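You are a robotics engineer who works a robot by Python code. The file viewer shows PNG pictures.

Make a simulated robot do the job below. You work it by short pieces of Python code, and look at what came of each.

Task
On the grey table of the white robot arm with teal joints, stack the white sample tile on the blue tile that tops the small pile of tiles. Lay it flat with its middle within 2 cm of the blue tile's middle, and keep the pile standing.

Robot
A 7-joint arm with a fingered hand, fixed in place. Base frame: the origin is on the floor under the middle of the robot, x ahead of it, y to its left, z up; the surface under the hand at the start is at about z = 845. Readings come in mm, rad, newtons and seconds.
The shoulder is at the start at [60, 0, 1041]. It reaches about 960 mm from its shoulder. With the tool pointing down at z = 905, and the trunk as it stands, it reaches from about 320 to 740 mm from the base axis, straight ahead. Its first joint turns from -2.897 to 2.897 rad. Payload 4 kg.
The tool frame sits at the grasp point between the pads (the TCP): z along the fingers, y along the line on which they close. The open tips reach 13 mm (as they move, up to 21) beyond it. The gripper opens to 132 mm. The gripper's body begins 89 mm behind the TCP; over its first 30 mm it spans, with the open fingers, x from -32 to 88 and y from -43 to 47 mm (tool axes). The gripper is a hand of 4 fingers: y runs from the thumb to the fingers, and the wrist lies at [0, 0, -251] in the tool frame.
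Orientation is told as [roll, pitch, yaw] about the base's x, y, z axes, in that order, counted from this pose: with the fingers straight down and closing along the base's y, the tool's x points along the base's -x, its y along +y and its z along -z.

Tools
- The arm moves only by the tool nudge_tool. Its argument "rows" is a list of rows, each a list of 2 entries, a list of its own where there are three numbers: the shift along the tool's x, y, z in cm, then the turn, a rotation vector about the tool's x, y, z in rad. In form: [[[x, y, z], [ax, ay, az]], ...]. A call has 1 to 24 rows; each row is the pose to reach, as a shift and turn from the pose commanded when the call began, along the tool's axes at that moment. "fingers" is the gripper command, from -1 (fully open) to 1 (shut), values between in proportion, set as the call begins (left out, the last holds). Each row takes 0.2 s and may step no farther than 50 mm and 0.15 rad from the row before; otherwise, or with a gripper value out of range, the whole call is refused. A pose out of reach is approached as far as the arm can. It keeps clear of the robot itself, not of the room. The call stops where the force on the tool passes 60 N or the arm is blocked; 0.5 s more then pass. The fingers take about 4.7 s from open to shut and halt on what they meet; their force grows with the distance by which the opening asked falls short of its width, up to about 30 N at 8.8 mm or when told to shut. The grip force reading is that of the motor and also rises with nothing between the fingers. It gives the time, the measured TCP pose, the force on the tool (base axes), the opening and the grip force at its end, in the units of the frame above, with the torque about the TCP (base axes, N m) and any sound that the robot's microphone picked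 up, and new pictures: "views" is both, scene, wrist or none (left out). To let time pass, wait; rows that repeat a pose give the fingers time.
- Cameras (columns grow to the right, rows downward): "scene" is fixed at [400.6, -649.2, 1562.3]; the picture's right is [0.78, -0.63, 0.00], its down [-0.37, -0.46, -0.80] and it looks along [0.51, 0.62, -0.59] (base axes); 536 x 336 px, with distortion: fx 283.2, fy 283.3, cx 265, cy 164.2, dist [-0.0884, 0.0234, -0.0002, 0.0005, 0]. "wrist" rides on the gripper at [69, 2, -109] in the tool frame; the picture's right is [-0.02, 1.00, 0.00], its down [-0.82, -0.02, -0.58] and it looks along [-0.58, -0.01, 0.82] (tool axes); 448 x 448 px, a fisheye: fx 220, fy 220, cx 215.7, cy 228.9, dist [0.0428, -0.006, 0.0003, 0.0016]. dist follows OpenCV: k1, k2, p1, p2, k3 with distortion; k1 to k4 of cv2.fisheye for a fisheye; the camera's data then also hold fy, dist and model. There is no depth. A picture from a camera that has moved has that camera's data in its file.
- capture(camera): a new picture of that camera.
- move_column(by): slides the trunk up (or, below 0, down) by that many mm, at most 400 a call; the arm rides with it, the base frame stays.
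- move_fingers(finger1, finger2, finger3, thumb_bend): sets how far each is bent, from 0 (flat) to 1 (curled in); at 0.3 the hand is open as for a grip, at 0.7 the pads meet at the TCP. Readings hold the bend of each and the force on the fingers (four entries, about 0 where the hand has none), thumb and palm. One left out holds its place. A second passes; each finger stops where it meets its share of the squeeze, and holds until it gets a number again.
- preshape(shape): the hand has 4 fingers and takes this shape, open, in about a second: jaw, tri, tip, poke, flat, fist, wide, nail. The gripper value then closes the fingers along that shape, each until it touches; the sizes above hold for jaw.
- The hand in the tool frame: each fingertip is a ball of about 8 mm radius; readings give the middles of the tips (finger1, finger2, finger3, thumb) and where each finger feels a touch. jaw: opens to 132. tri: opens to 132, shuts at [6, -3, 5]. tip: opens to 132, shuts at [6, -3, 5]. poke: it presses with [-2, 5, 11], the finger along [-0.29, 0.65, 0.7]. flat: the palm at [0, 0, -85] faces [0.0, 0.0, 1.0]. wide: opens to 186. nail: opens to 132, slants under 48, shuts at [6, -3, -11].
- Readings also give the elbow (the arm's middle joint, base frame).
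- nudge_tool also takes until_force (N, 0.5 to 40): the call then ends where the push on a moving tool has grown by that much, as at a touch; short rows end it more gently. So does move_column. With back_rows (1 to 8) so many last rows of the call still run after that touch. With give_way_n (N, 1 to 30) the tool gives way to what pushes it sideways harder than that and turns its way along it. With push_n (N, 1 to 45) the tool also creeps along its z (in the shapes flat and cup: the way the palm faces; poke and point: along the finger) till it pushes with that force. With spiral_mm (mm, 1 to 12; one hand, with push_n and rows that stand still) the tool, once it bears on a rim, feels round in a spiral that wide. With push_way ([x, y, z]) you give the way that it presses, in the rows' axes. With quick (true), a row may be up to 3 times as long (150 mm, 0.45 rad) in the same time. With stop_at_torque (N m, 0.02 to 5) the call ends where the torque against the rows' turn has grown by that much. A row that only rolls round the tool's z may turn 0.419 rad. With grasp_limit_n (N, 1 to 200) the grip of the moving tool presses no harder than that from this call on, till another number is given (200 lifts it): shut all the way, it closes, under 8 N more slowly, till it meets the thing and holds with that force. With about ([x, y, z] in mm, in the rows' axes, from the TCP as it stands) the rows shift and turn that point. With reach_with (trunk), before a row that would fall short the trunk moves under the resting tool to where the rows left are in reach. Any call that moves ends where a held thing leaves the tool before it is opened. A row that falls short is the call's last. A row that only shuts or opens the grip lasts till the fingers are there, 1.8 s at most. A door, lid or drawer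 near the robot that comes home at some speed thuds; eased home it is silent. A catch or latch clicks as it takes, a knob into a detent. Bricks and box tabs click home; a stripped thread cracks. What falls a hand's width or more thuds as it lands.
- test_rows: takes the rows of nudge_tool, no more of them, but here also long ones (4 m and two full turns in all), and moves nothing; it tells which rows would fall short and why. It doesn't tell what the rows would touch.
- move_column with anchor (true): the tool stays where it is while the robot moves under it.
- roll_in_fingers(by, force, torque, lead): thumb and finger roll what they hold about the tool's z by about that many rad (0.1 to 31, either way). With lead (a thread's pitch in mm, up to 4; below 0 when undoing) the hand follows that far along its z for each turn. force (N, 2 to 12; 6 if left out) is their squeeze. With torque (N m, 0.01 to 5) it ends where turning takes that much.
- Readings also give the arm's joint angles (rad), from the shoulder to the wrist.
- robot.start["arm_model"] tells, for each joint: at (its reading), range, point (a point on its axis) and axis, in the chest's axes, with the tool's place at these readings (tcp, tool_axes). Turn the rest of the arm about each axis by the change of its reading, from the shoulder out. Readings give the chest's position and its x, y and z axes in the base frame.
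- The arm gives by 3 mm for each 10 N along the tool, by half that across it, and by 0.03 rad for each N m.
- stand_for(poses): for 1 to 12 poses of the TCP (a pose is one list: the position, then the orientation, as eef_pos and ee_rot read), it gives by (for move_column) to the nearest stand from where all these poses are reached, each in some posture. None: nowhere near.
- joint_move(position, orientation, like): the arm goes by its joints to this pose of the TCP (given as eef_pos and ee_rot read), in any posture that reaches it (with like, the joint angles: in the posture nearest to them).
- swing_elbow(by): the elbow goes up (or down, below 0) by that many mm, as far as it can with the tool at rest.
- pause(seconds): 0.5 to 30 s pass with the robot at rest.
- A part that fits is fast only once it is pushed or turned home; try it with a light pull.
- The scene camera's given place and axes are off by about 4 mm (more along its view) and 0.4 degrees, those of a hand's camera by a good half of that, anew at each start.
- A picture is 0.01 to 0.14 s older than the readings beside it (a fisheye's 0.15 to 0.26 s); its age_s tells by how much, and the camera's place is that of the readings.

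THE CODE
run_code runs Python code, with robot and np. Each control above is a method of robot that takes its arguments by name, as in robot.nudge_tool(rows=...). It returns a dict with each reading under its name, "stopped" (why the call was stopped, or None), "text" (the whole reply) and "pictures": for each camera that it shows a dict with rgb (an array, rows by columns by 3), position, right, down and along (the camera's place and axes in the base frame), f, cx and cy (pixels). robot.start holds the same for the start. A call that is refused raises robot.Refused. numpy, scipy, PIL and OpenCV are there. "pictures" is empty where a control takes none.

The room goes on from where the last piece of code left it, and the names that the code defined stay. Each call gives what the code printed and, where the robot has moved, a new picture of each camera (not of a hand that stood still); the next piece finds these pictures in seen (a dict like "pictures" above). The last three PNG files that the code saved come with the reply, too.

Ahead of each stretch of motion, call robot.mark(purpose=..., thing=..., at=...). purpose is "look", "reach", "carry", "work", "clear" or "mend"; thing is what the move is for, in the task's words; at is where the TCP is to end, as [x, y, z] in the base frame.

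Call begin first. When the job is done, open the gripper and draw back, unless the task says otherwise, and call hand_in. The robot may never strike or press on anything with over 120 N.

Request:
begin()

```text
The code runs in /workdir/runs/start0.
time_s: 0.0
eef_pos: [444.6, 203.1, 1114.9]
ee_rot: [0.0, -0.001, -0.001]
contact_force: [0.5, 0.3, 0.4]
ft_torque: [0.01, 0.02, 0.02]
gripper_width: 131.9
grasp_force: 0.1
shape: jaw
bend: [0.3, 0.3, 0.3, 0.3]
finger forces: [0.1, 0.0, 0.1, 0.0, 0.0, 0.0]
fingertips: [[18.2, 74.0, 4.6], [-18.3, 74.0, 5.2], [-17.8, -73.6, 5.4], [17.7, -74.1, 4.4]]
joint angles: [-0.475, 0.182, 0.012, 1.597, -0.002, 1.363, -1.084]
elbow: [149.8, 46.7, 1396.9]
trunk travel left (down, up): [-486.0, 104.0]
chest position: [-1.1, 0.7, 1041.6]
chest axes: [[1.0, 0.0004, -0.0001], [-0.0004, 1.0, -0.0001], [0.0001, 0.0001, 1.0]]
at 0 s; pictures: scene, wrist
```

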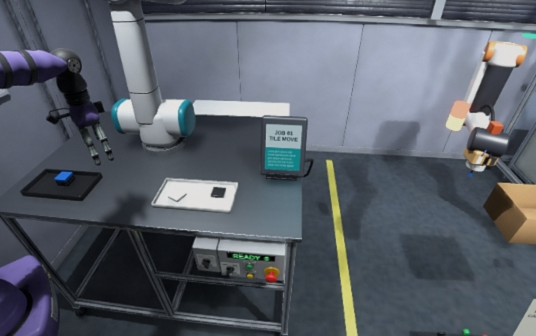

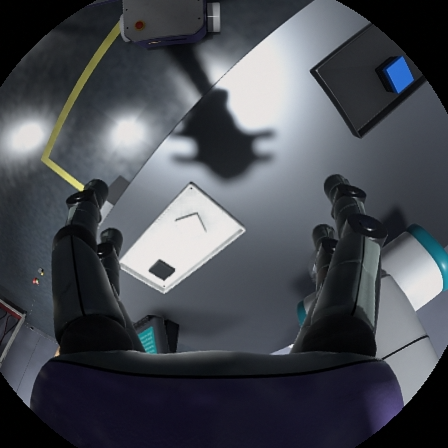

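```python
import cv2, numpy as np
from PIL import Image
print(robot.start.keys())
print(robot.start['arm_model'])
P=robot.start['pictures']
for k,v in P.items():
    print(k,{a:b for a,b in v.items() if a!='rgb'})
Image.fromarray(P['scene']['rgb']).resize((1608,1008),Image.LANCZOS).save('s.png')
Image.fromarray(P['wrist']['rgb']).resize((1344,1344),Image.LANCZOS).save('w.png')
```

```text
dict_keys(['stopped', 'text', 'time_s', 'eef_pos', 'ee_rot', 'contact_force', 'ft_torque', 'gripper_width', 'grasp_force', 'shape', 'bend', 'finger forces', 'fingertips', 'joint angles', 'elbow', 'trunk travel left (down, up)', 'chest position', 'chest axes', 'pictures', 'arm_model'])
{'at': [-0.47403, 0.18186, 0.01309, 1.5968, -0.00244, 1.36293, -1.08385], 'range': [[-2.86234, 2.86234], [-1.46608, 2.05949], [-2.56563, 2.56563], [0.03491, 2.56563], [-2.86234, 2.86234], [-2.00713, 2.00713], [-3.00197, 3.00197]], 'point': [[59.9, -0.1, -165.4], [59.8, -0.1, 0.2], [77.7, 9.1, 109.3], [151.9, 47.7, 357.0], [250.2, 99.7, 371.9], [444.4, 202.6, 325.5], [444.4, 202.6, 255.5]], 'axis': [[0.0001, 0.0001, -1.0], [-0.4564, 0.8898, 0.0], [0.1608, 0.0825, 0.9835], [-0.4678, 0.8838, 0.0024], [0.8646, 0.4582, -0.2063], [-0.4682, 0.8836, 0.0], [0.0001, 0.0, -1.0]], 'slides': [False, False, False, False, False, False, False], 'tcp': [444.5, 202.6, 74.2], 'tool_axes': [[-1.0, -0.0004, -0.0001], [-0.0004, 1.0, 0.0], [0.0001, 0.0, -1.0]]}
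scene {'position': array([ 400.6, -649.2, 1562.3]), 'right': array([ 0.7767, -0.6298,  0.    ]), 'down': array([-0.3748, -0.4622, -0.8037]), 'along': array([ 0.5062,  0.6243, -0.595 ]), 'f': 283.2, 'cx': 265.0, 'cy': 164.2, 'fy': 283.3, 'dist': array([-0.0884,  0.0234, -0.0002,  0.0005,  0.    ]), 'model': 'radial', 'age_s': 0.045}
wrist {'position': array([ 376.1,  204.7, 1224.8]), 'right': array([2.640e-02, 9.997e-01, 1.000e-04]), 'down': array([ 0.817 , -0.0216,  0.5762]), 'along': array([ 0.5759, -0.0152, -0.8173]), 'f': 220.0, 'cx': 215.7, 'cy': 228.9, 'fy': 220.0, 'dist': array([ 0.0428, -0.006 ,  0.0003,  0.0016]), 'model': 'fisheye', 'age_s': 0.201}
at 0 s; pictures: s.png, w.png
```

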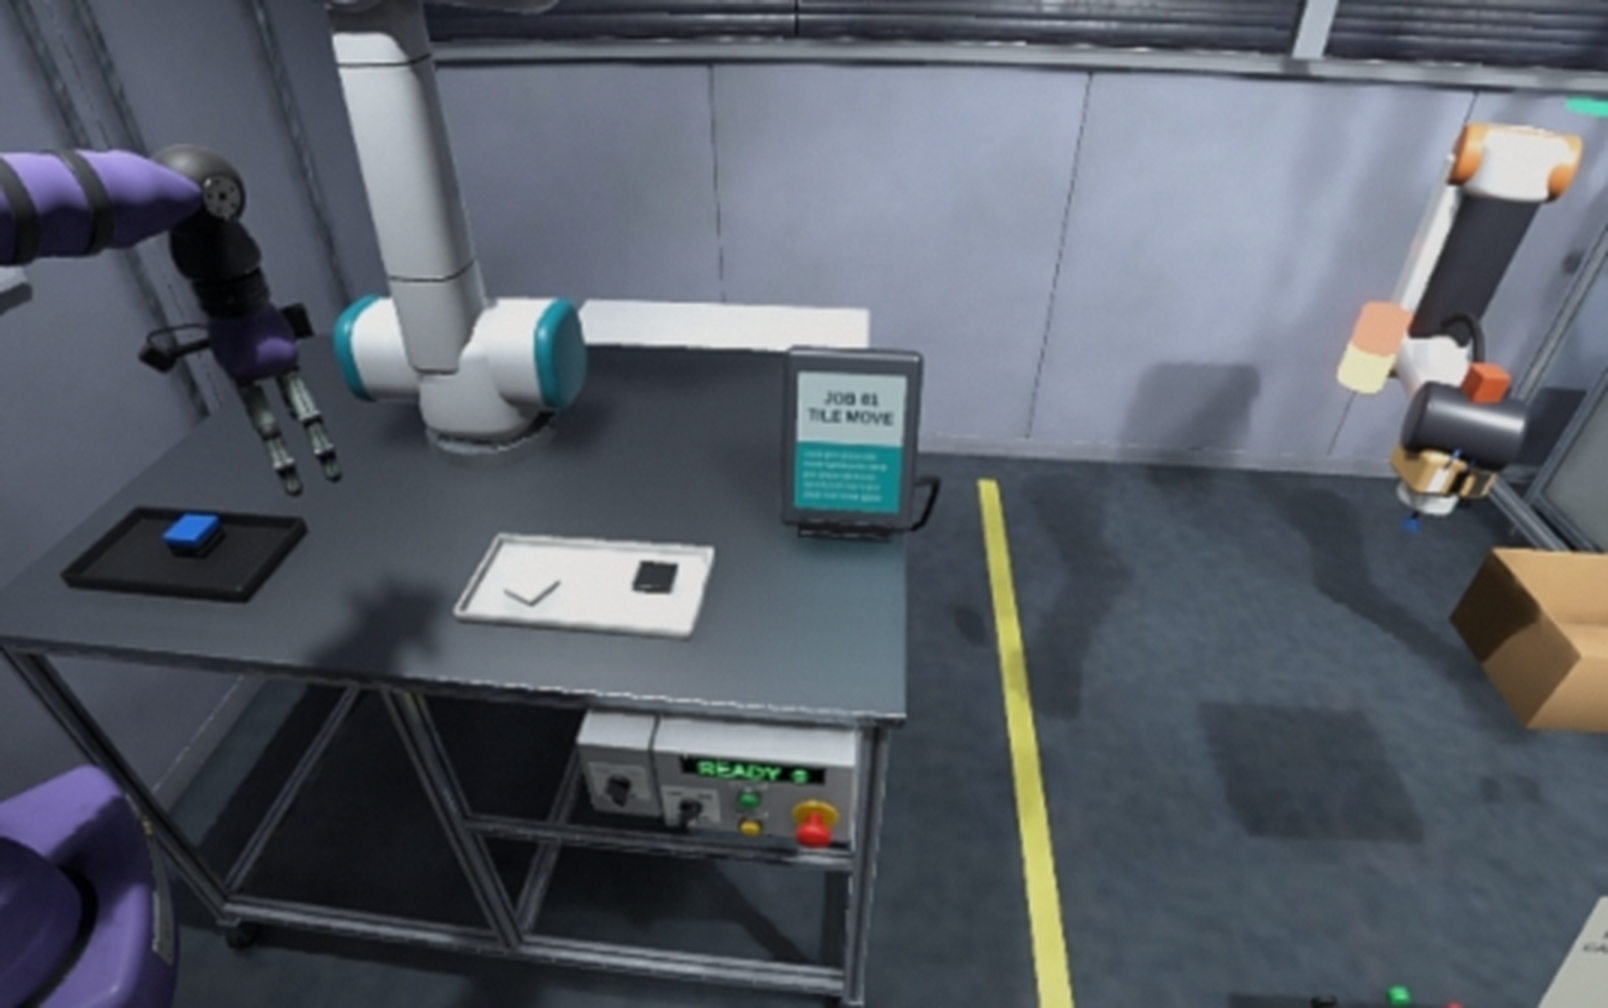

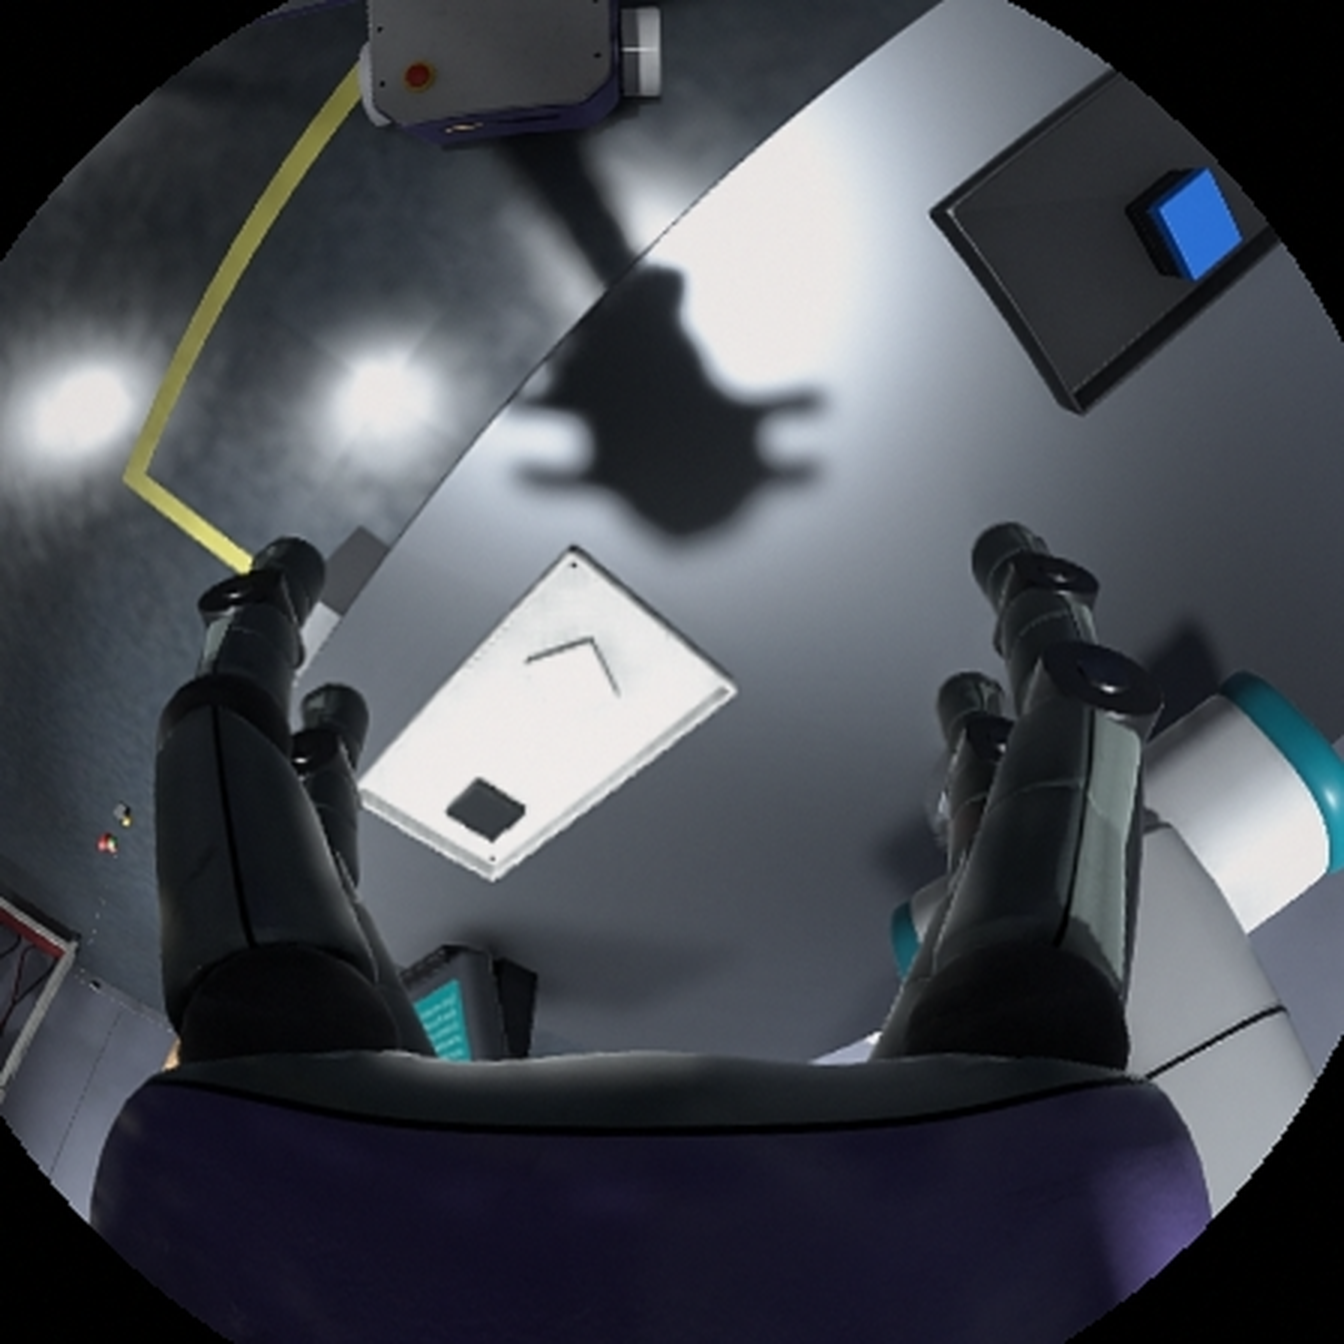

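```python
def cap(cam,n=8):
    ims=[]
    for i in range(n):
        r=robot.capture(camera=cam); p=r['pictures'][cam]; ims.append(p['rgb'].astype(float))
    p=dict(p); p['rgb']=np.mean(ims,0); return p
def crop(p,x0,y0,x1,y1,s,gamma=1,lo=0,hi=255):
    a=np.clip((p['rgb'][y0:y1,x0:x1].astype(float)-lo)/(hi-lo),0,1)**gamma*255
    a=cv2.resize(a.astype(np.float32),None,fx=s,fy=s,interpolation=cv2.INTER_CUBIC)
    a=np.clip(a,0,255).astype(np.uint8).copy()
    for x in range((x0//10+1)*10,x1,10):
        X=int((x-x0+.5)*s); cv2.line(a,(X,0),(X,8),(255,0,0),1); cv2.putText(a,str(x),(X-12,20),0,.4,(255,0,0),1)
    for y in range((y0//10+1)*10,y1,10):
        Y=int((y-y0+.5)*s); cv2.line(a,(0,Y),(8,Y),(255,0,0),1); cv2.putText(a,str(y),(10,Y+4),0,.4,(255,0,0),1)
    return a
def ray(p,u,v):
    K=np.array([[p['f'],0,p['cx']],[0,p['fy'],p['cy']],[0,0,1.]])
    pt=np.array([[[u,v]]],float)
    if p['model']=='fisheye': q=cv2.fisheye.undistortPoints(pt,K,np.array(p['dist'],float))[0,0]
    else: q=cv2.undistortPoints(pt,K,np.array(p['dist'],float))[0,0]
    d=q[0]*p['right']+q[1]*p['down']+p['along']; return d/np.linalg.norm(d)
def onz(p,u,v,z):
    d=ray(p,u,v); return p['position']+d*(z-p['position'][2])/d[2]
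def proj(p,X):
    X=np.atleast_2d(X)-p['position']; c=np.stack([X@p['right'],X@p['down'],X@p['along']],1)
    K=np.array([[p['f'],0,p['cx']],[0,p['fy'],p['cy']],[0,0,1.]])
    if p['model']=='fisheye': return cv2.fisheye.projectPoints(c[None],np.zeros(3),np.zeros(3),K,np.array(p['dist'],float))[0].reshape(-1,2)
    return cv2.projectPoints(c,np.zeros(3),np.zeros(3),K,np.array(p['dist'],float))[0].reshape(-1,2)
def tri(obs):
    A=np.zeros((3,3));b=np.zeros(3)
    for p,u,v in obs:
        d=ray(p,u,v);M=np.eye(3)-np.outer(d,d);A+=M;b+=M@p['position']
    X=np.linalg.solve(A,b)
    return X,[round(float(np.linalg.norm(np.cross(X-p['position'],ray(p,u,v)))),1) for p,u,v in obs]
S0=cap('scene');W0=cap('wrist')
Image.fromarray(crop(S0,145,170,245,220,14)).save('a.png')
Image.fromarray(crop(W0,115,175,255,300,9)).save('b.png')
a=crop(S0,40,160,90,200,14,0.6);b=crop(W0,360,42,430,112,8,0.6)
Image.fromarray(np.hstack([a,b])).save('c.png')
```

```text
at 0 s; pictures: a.png, b.png, c.png
```

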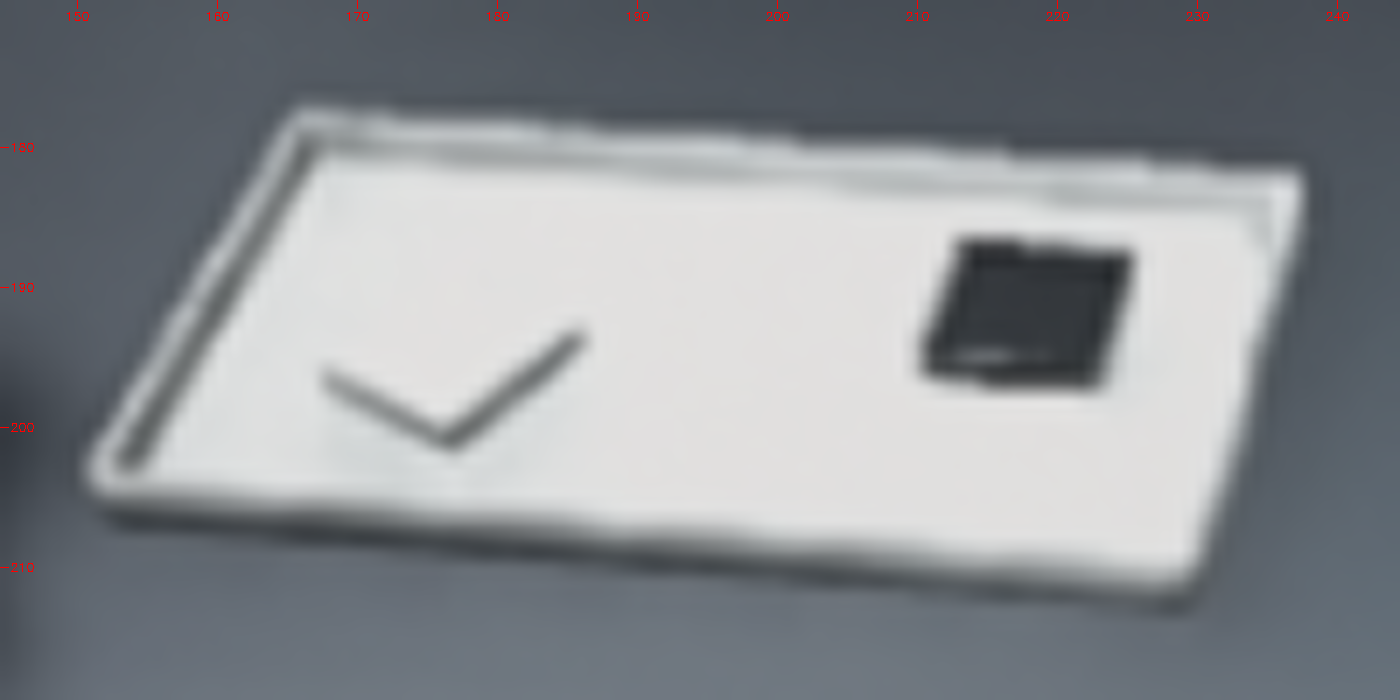

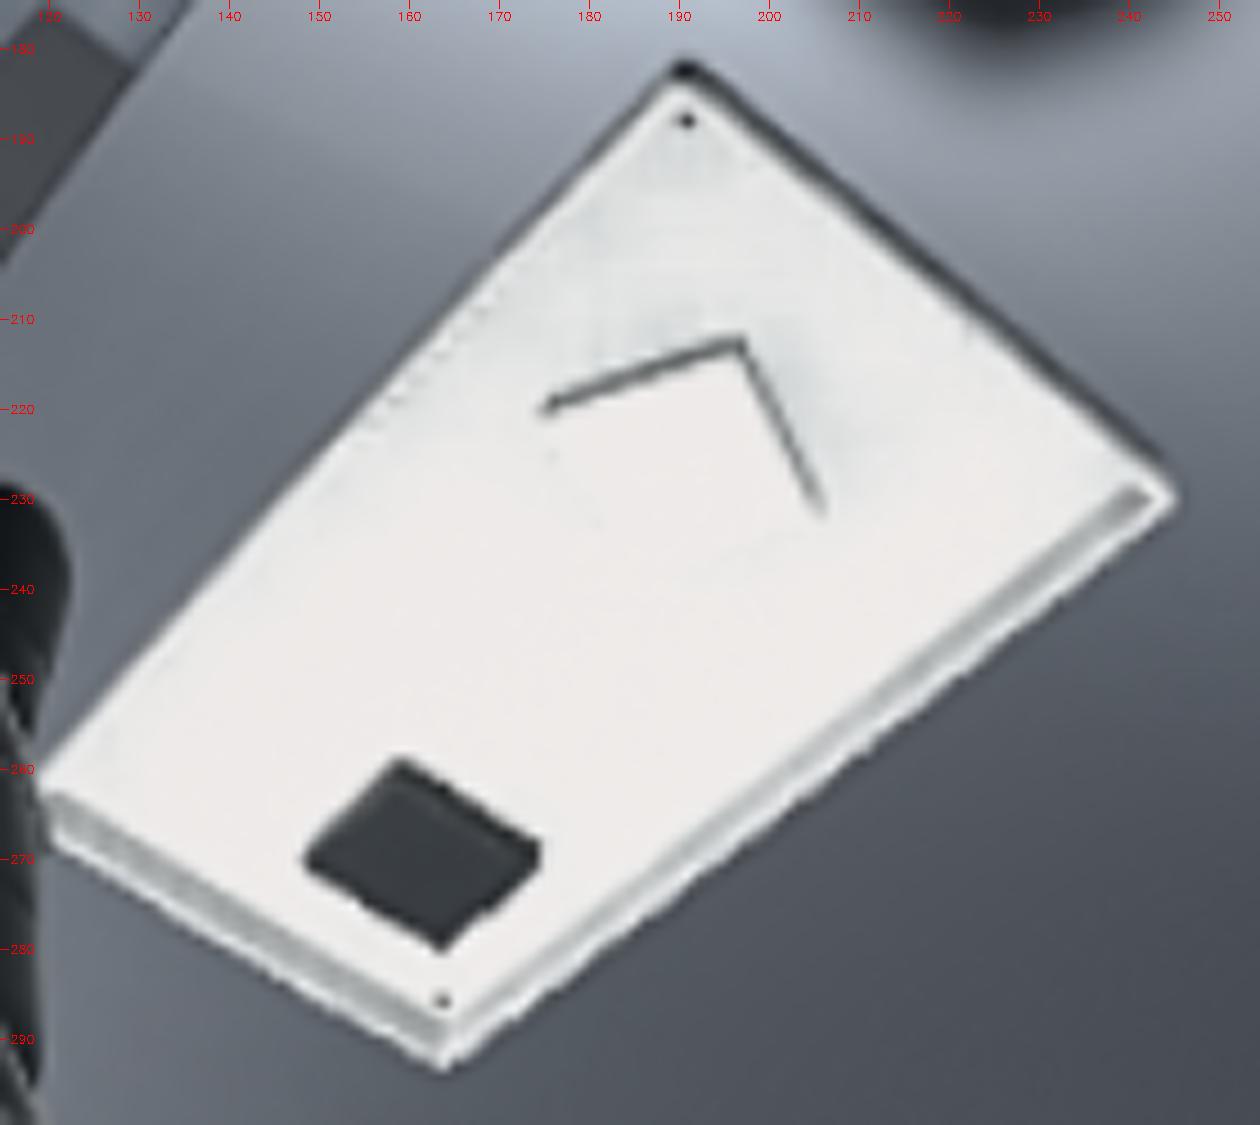

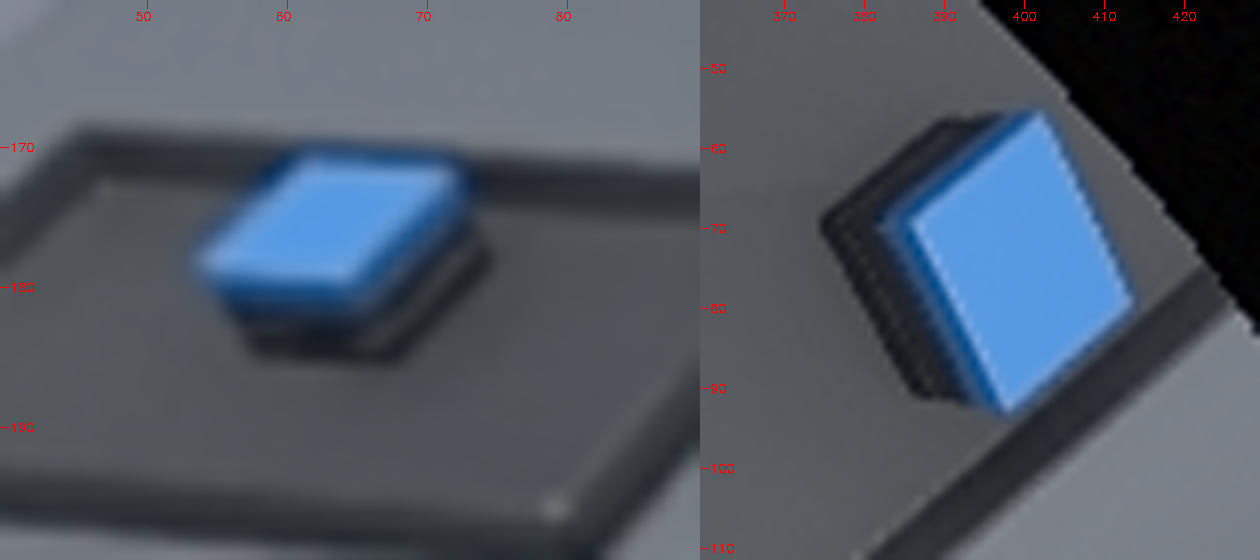

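```python
sa=lambda X,Y:(S0,145+X/14-.5,170+Y/14-.5)
wb=lambda X,Y:(W0,115+X/9-.5,175+Y/9-.5)
sc=lambda X,Y:(S0,40+X/14-.5,160+Y/14-.5)
wc=lambda X,Y:(W0,360+(X-700)/8-.5,42+Y/8-.5)
np.set_printoptions(precision=2,suppress=True)
for n,o in dict(A=[sa(450,443),wb(541,409)],B=[sa(323,377),wb(738,342)],
  tr1=[sa(83,487),wb(682,78)],tr2=[sa(297,106),wb(1182,497)],tr3=[sa(1305,172),wb(443,1072)],
  bk1=[sa(1136,251),wb(443,953)],bk2=[sa(958,235),wb(543,866)],
  bl1=[sc(195,270),wc(1040,112)],bl2=[sc(345,279),wc(910,221)],bl3=[sc(463,163),wc(1005,414)],bl4=[sc(308,156),wc(1134,299)],
  pb=[sc(402,362),wc(820,221)],pb2=[sc(494,256),wc(916,396)]).items():
    print(n,*tri(o))
for z in (848,852,856):
    q=[onz(*wb(*c),z) for c in [(541,409),(738,342),(823,515)]]
    print(z,q,np.linalg.norm(q[0]-q[1]),np.linalg.norm(q[2]-q[1]),(q[0]+q[2])/2)
    q=[onz(*sa(*c),z) for c in [(323,377),(450,443),(585,335)]]
    print(z,q,np.linalg.norm(q[0]-q[1]),np.linalg.norm(q[2]-q[1]),(q[0]+q[2])/2)
Image.fromarray(crop(W0,160,195,225,255,16,1,200,245)).save('b.png')
```

```text
A [612.38 116.13 857.38] [1.3, 1.3]
B [597.11 161.56 856.17] [1.3, 1.3]
tr1 [530.98 155.29 862.25] [0.4, 0.4]
tr2 [634.11 259.05 866.51] [1.6, 1.6]
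tr3 [837.23  55.11 867.73] [2.5, 2.5]
bk1 [788.04  63.31 862.33] [1.3, 1.3]
bk2 [753.06  97.65 862.92] [2.0, 2.0]
bl1 [268.66 525.22 876.14] [0.1, 0.1]
bl2 [304.16 488.04 878.62] [0.1, 0.1]
bl3 [341.27 517.82 883.43] [1.0, 1.0]
bl4 [304.38 555.79 881.26] [0.5, 0.5]
pb [305.78 486.54 847.74] [1.3, 1.3]
pb2 [338.68 520.17 849.  ] [0.2, 0.2]
848 [array([616.82, 113.74, 848.  ]), array([600.51, 160.4 , 848.  ]), array([648.36, 176.86, 848.  ])] 49.428694831915244 50.6052263727413 [632.59 145.3  848.  ]
848 [array([600.67, 171.94, 848.  ]), array([616.54, 127.32, 848.  ]), array([663.27, 143.11, 848.  ])] 47.35701141331845 49.33245197963599 [631.97 157.52 848.  ]
852 [array([614.27, 114.7 , 852.  ]), array([598.13, 160.87, 852.  ]), array([645.47, 177.16, 852.  ])] 48.903974079984074 50.06801590169322 [629.87 145.93 852.  ]
852 [array([599.55, 167.34, 852.  ]), array([615.33, 122.97, 852.  ]), array([661.8 , 138.67, 852.  ])] 47.09181745328291 49.056195773674126 [630.67 153.01 852.  ]
856 [array([611.71, 115.67, 856.  ]), array([595.75, 161.34, 856.  ]), array([642.58, 177.45, 856.  ])] 48.379253328052904 49.53080543064482 [627.15 146.56 856.  ]
856 [array([598.43, 162.74, 856.  ]), array([614.12, 118.62, 856.  ]), array([660.33, 134.24, 856.  ])] 46.826623493247425 48.779939567712375 [629.38 148.49 856.  ]
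at 0 s; pictures: b.png
```

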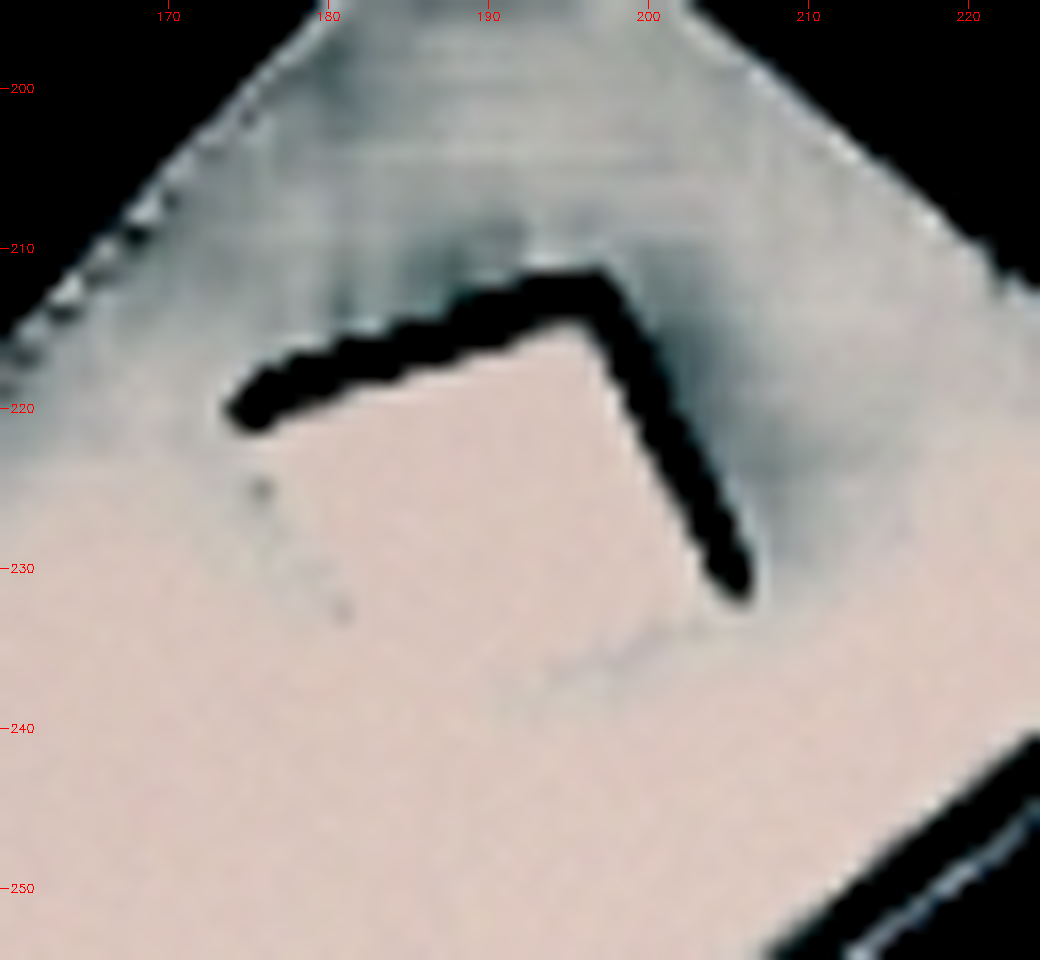

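```python
from scipy.spatial.transform import Rotation as Rot
R0=np.diag([-1.,1,-1])
def Rof(rpy): return Rot.from_euler('xyz',rpy).as_matrix()@R0
cmd={'p':np.array(robot.start['eef_pos'],float),'R':Rof(robot.start['ee_rot'])}
def mkrows(ps,Rs):
    return [[list(map(float,cmd['R'].T@(p-cmd['p'])/10)),list(map(float,Rot.from_matrix(cmd['R'].T@R).as_rotvec()))] for p,R in zip(ps,Rs)]
def line(p,R,n,ease=True):
    t=np.arange(1,n+1)/n
    s=t*t*(3-2*t) if ease else t
    rv=Rot.from_matrix(cmd['R'].T@R).as_rotvec()
    return [cmd['p']+(np.array(p)-cmd['p'])*k for k in s],[cmd['R']@Rot.from_rotvec(rv*k).as_matrix() for k in s]
def run(ps,Rs,**kw):
    r=robot.nudge_tool(rows=mkrows(ps,Rs),**kw)
    if r['stopped']: cmd['p']=np.array(r['eef_pos'],float); cmd['R']=Rof(r['ee_rot'])
    else: cmd['p']=np.array(ps[-1],float); cmd['R']=Rs[-1]
    print(r['text']); return r
Rg=Rof([0,0,np.radians(19.2)])
ps,Rs=line([628,146,925],Rg,12)
t=robot.test_rows(rows=mkrows(ps+[np.array([628,146,868.]),np.array([305,522,950.]),np.array([305,522,895.])],Rs+[Rg,Rof([0,0,.77]),Rof([0,0,.77])]))
print(t['text'])
print(onz(S0,162,143,845))
```

```text
every row is in reach
fingertips at the last pose, as now bent (base frame): [[240.0, 562.0, 891.0], [266.0, 587.0, 891.0], [369.0, 481.0, 890.0], [343.0, 456.0, 890.0]]
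[734.33 547.73 845.  ]
at 0 s; pictures: scene, wrist
```

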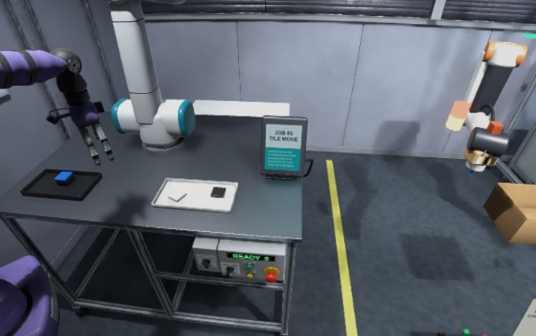

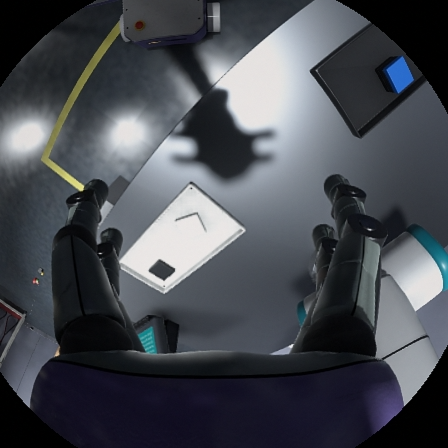

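```python
robot.mark(purpose="reach",thing="white sample tile",at=[628,146,925])
r=run(ps,Rs,fingers=-0.06)
W1=cap('wrist');S1=cap('scene')
Image.fromarray(crop(W1,120,90,320,290,6)).save('b.png')
```

```text
time_s: 2.9
eef_pos: [628.1, 146.6, 924.2]
ee_rot: [0.0, 0.001, 0.333]
contact_force: [0.5, 0.3, 0.1]
ft_torque: [-0.01, -0.01, 0.03]
gripper_width: 70.0
grasp_force: 0.0
shape: jaw
bend: [0.49, 0.49, 0.49, 0.49]
finger forces: [0.1, 0.1, 0.1, 0.0, 0.0, 0.1]
fingertips: [[17.9, 42.6, 5.1], [-18.3, 42.5, 5.6], [-17.4, -42.7, 5.2], [17.9, -43.0, 6.1]]
joint angles: [-0.229, 0.733, 0.038, 1.304, -0.031, 1.107, -1.635]
elbow: [326.6, 63.1, 1286.7]
joints allow a turn about the tool's z of: [5.236, -1.92]
trunk travel left (down, up): [-486.0, 104.0]
chest position: [-1.1, 0.7, 1041.6]
chest axes: [[1.0, 0.0004, -0.0002], [-0.0004, 1.0, -0.0001], [0.0002, 0.0001, 1.0]]
at 3 s; pictures: scene, wrist, b.png
```

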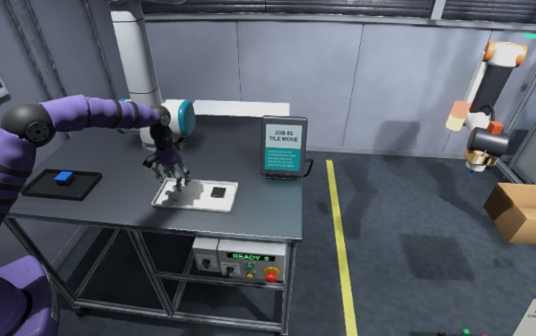

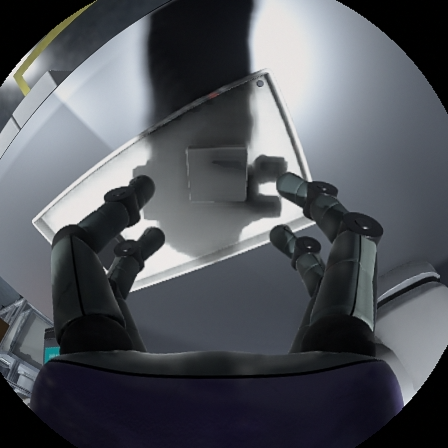

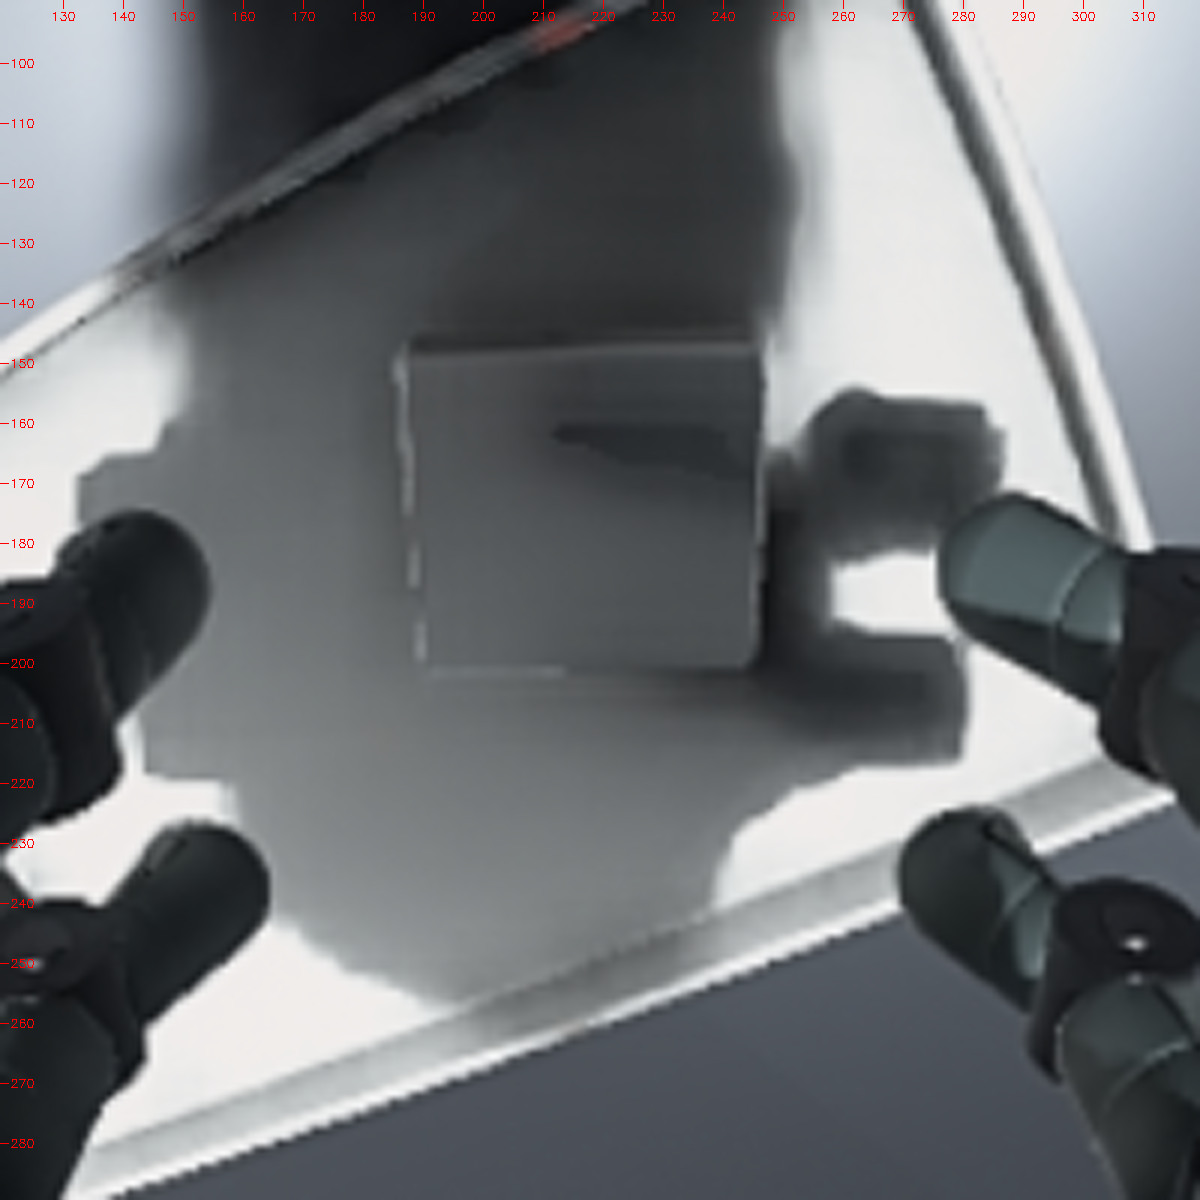

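```python
w1=lambda X,Y:(W1,120+X/6-.5,90+Y/6-.5)
print('screw',tri([wb(686,120),(W1,259.7,83.2)]))
for n,o in dict(A=[w1(397,350),wb(541,409)],B=[w1(765,338),wb(738,342)],C=[w1(756,660),wb(823,515)]).items(): print(n,*tri(o))
for z in (854,857,860,863):
    q=np.array([onz(*w1(*c),z) for c in [(395,354),(767,342),(757,668),(417,679)]])
    e=np.roll(q,-1,0)-q
    print(z,q.mean(0),np.linalg.norm(e,axis=1),np.degrees(np.arctan2(e[:,1],e[:,0]))%90)
Rm=Rof(r['ee_rot']);tips=np.array(r['eef_pos'])+np.array(r['fingertips'])@Rm.T
print((proj(W1,tips)-[120,90]+.5)*6)
Image.fromarray(crop(W1,175,60,285,210,8,0.7)).save('b.png')
Image.fromarray(crop(S1,145,160,215,215,14)).save('a.png')
```

```text
screw (array([546.02, 154.05, 849.12]), [0.6, 0.6])
A [616.56 114.12 848.63] [0.3, 0.3]
B [597.55 161.67 853.98] [0.8, 0.8]
C [643.45 177.99 856.36] [1.1, 1.1]
854 [631.46 146.96 854.  ] [51.24 51.26 52.8  51.46] [19.74 19.74 19.93 18.  ]
857 [630.34 146.58 857.  ] [50.39 50.41 51.92 50.61] [19.74 19.74 19.93 18.  ]
860 [629.22 146.21 860.  ] [49.54 49.56 51.05 49.75] [19.74 19.74 19.93 18.  ]
863 [628.11 145.84 863.  ] [48.69 48.71 50.17 48.89] [19.74 19.74 19.93 18.  ]
[[1028.17  560.25]
 [ 975.9   858.39]
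 [ 211.98  867.86]
 [ 151.43  573.31]]
at 3 s; pictures: b.png, a.png
```

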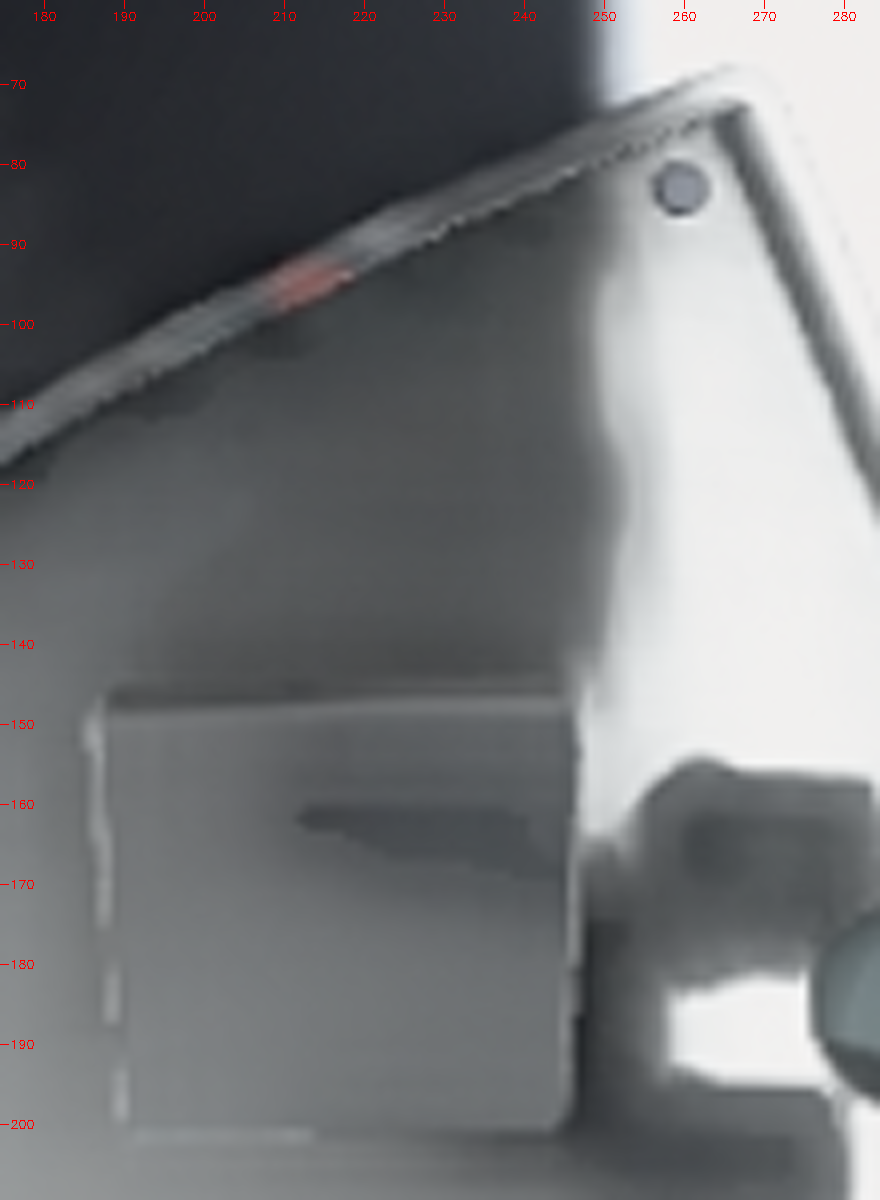

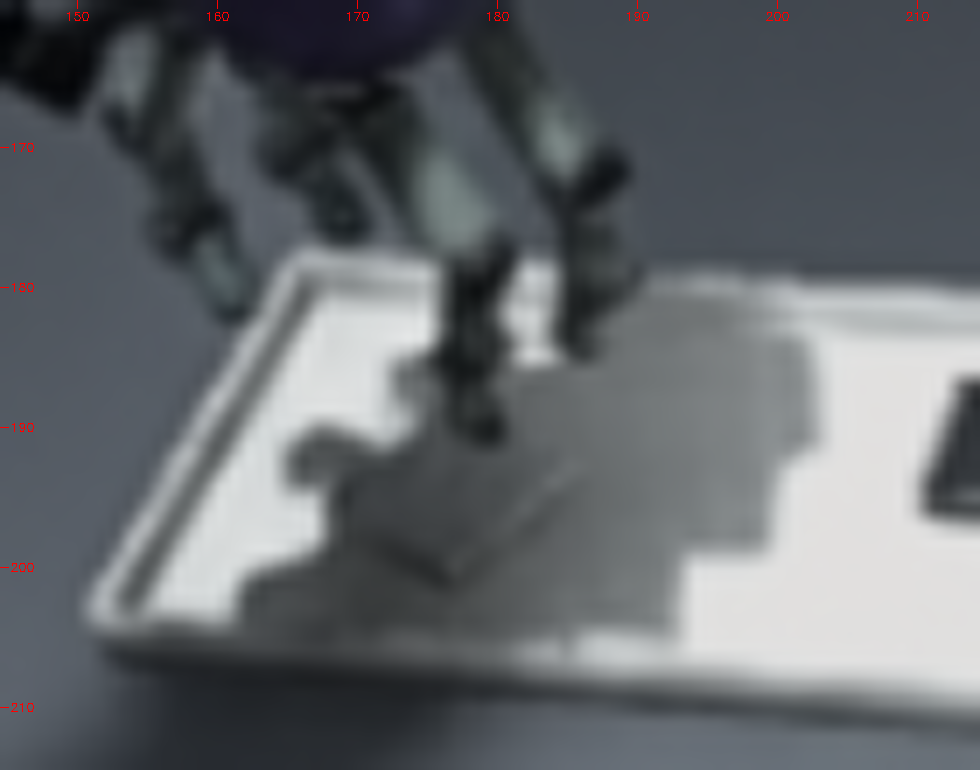

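```python
robot.mark(purpose="reach",thing="white sample tile",at=[629.5,146,862])
Rg=Rof([0,0,np.radians(19.4)])
ps,Rs=line([629.4,145.8,871],Rg,5)
r=run(ps,Rs)
ps,Rs=line([629.4,145.8,858],Rg,10,ease=False)
r=run(ps,Rs,until_force=1.5)
```

```text
time_s: 4.3
eef_pos: [629.6, 146.5, 872.9]
ee_rot: [-0.006, -0.003, 0.335]
contact_force: [-0.4, -1.5, 5.6]
ft_torque: [-0.18, -0.16, -0.06]
gripper_width: 70.0
grasp_force: 0.1
shape: jaw
bend: [0.49, 0.49, 0.49, 0.49]
finger forces: [0.0, 0.0, 6.0, 0.0, 0.0, 0.0]
fingertips: [[17.9, 42.6, 5.1], [-18.3, 42.5, 5.6], [-17.4, -42.7, 5.2], [17.9, -43.0, 6.1]]
touch: [-, -, [-18.9, -43.9, 12.9], -]
joint angles: [-0.23, 0.798, 0.042, 1.349, -0.042, 0.991, -1.625]
elbow: [344.8, 67.9, 1272.9]
joints allow a turn about the tool's z of: [5.236, -1.92]
trunk travel left (down, up): [-486.0, 104.0]
chest position: [-1.5, 0.6, 1041.8]
chest axes: [[1.0, -0.0012, 0.0001], [0.0012, 1.0, 0.0], [-0.0001, 0.0, 1.0]]
time_s: 5.3
eef_pos: [629.4, 146.8, 873.4]
ee_rot: [-0.005, -0.006, 0.336]
contact_force: [1.5, -0.3, 2.5]
ft_torque: [-0.09, -0.09, 0.0]
gripper_width: 70.7
grasp_force: 0.0
shape: jaw
bend: [0.49, 0.49, 0.48, 0.49]
finger forces: [0.0, 0.0, 3.3, 0.0, 0.0, 0.0]
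fingertips: [[17.9, 42.6, 5.1], [-18.3, 42.5, 5.6], [-17.4, -42.7, 5.2], [17.9, -43.0, 6.1]]
touch: [-, -, [-18.8, -44.0, 12.6], -]
joint angles: [-0.229, 0.792, 0.042, 1.354, -0.042, 0.988, -1.625]
elbow: [342.0, 67.9, 1274.0]
joints allow a turn about the tool's z of: [5.236, -1.92]
trunk travel left (down, up): [-486.0, 104.0]
chest position: [-1.0, 0.7, 1041.6]
chest axes: [[1.0, 0.0, -0.0001], [0.0, 1.0, -0.0001], [0.0001, 0.0001, 1.0]]
stopped in row 3: the force on the tool changed by as much as was asked; the commanded pose now lies on the row's line, as far along as the tool got
at 5 s; pictures: scene, wrist
```

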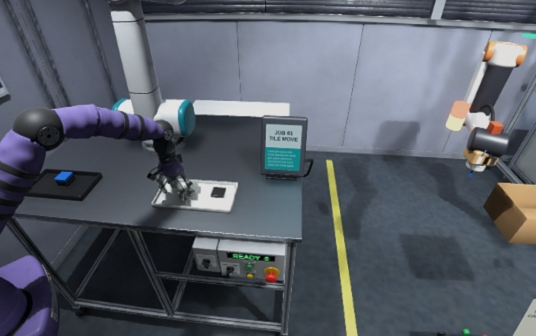

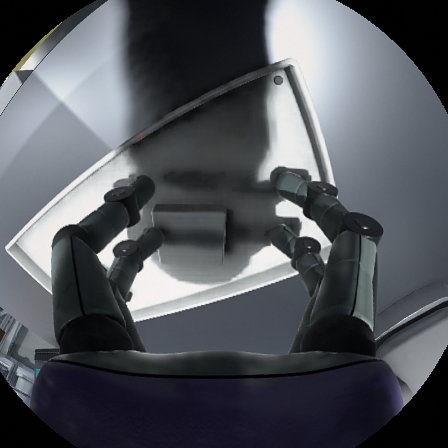

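```python
W2=cap('wrist');S2=cap('scene')
Image.fromarray(crop(W2,120,140,320,300,6,0.7)).save('b.png')
Image.fromarray(crop(S2,145,170,245,220,14)).save('a.png')
print(proj(W2,np.array([[546.02,154.05,849.12]])))
q=np.array([onz(*w1(*c),860) for c in [(395,354),(767,342),(757,668),(417,679)]])
print(proj(W2,q))
```

```text
[[274.85  78.09]]
[[173.2  169.12]
 [257.68 166.44]
 [253.15 234.36]
 [180.63 236.4 ]]
at 5 s; pictures: b.png, a.png
```

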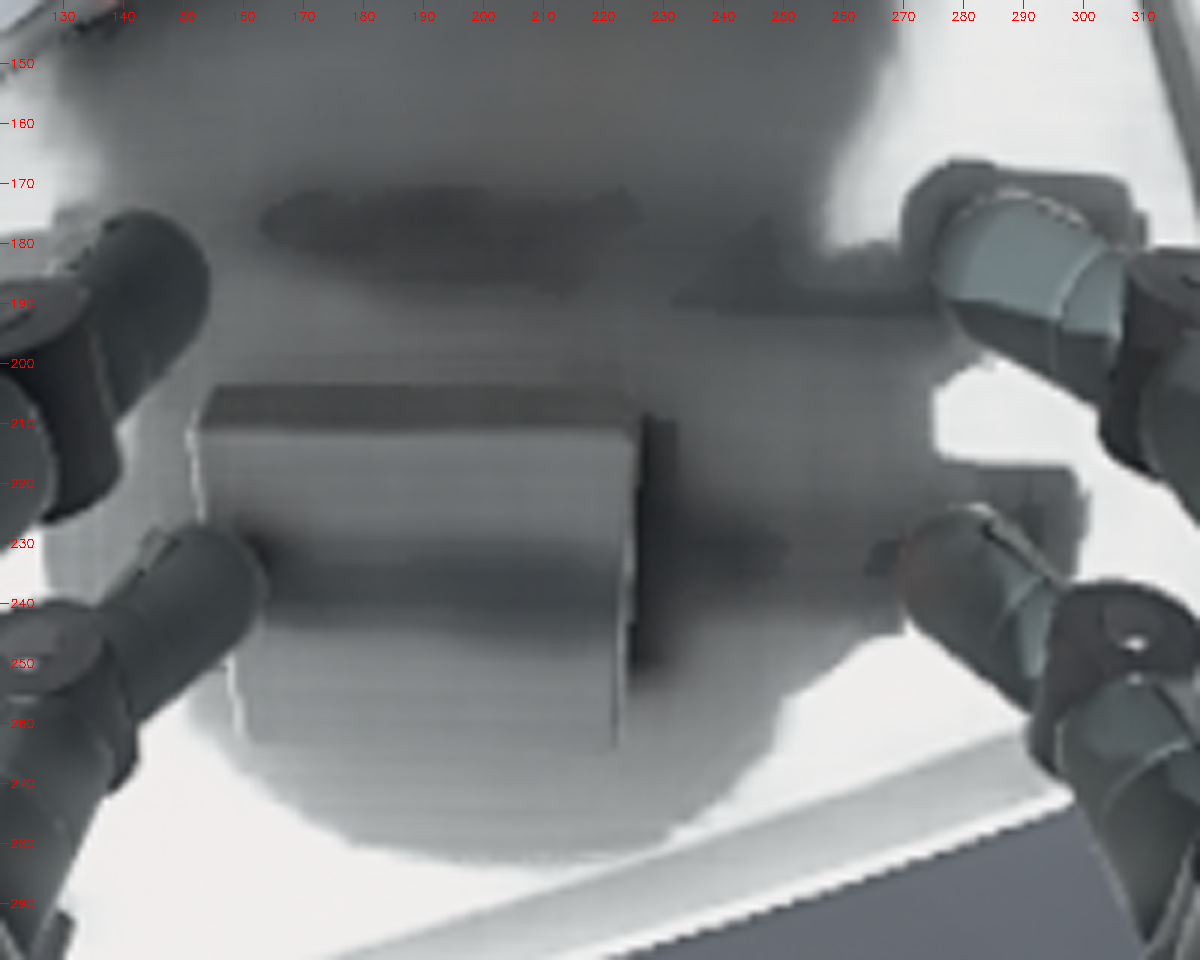

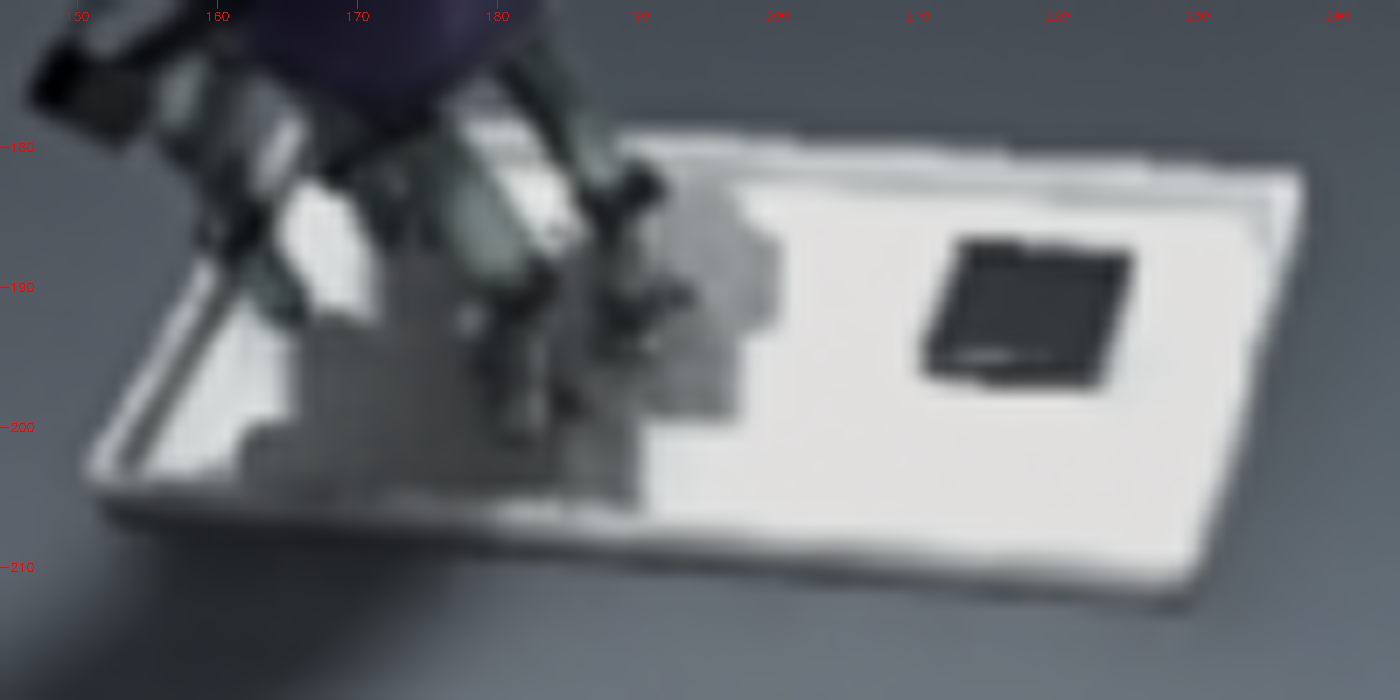

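```python
w2=lambda X,Y:(W2,120+X/6-.5,140+Y/6-.5)
for z in (858,860,862):
    q=np.array([onz(*w2(*c),z) for c in [(187,427),(642,430),(622,750),(238,743)]])
    e=np.roll(q,-1,0)-q
    print(z,q.mean(0),np.linalg.norm(e,axis=1),np.degrees(np.arctan2(e[:,1],e[:,0]))%90)
print(onz(*w2(420,427),860),[onz(*w2(420,384),z) for z in (848,850,852)])
print(np.abs(S2['rgb'][160:200,20:100]-S0['rgb'][160:200,20:100]).max())
print(robot.capture(camera='wrist')['text'])
```

```text
858 [664.21 137.09 858.  ] [50.92 49.01 51.52 49.29] [17.05 16.34 17.34 15.64]
860 [662.6  136.91 860.  ] [50.1  48.22 50.69 48.5 ] [17.05 16.34 17.34 15.64]
862 [660.99 136.72 862.  ] [49.28 47.43 49.87 47.7 ] [17.05 16.34 17.34 15.64]
[638.97 131.24 860.  ] [array([640.64, 130.36, 848.  ]), array([639.5 , 130.29, 850.  ]), array([638.36, 130.22, 852.  ])]
94.375
taken
at 5 s; pictures: none, as the robot has not moved
```

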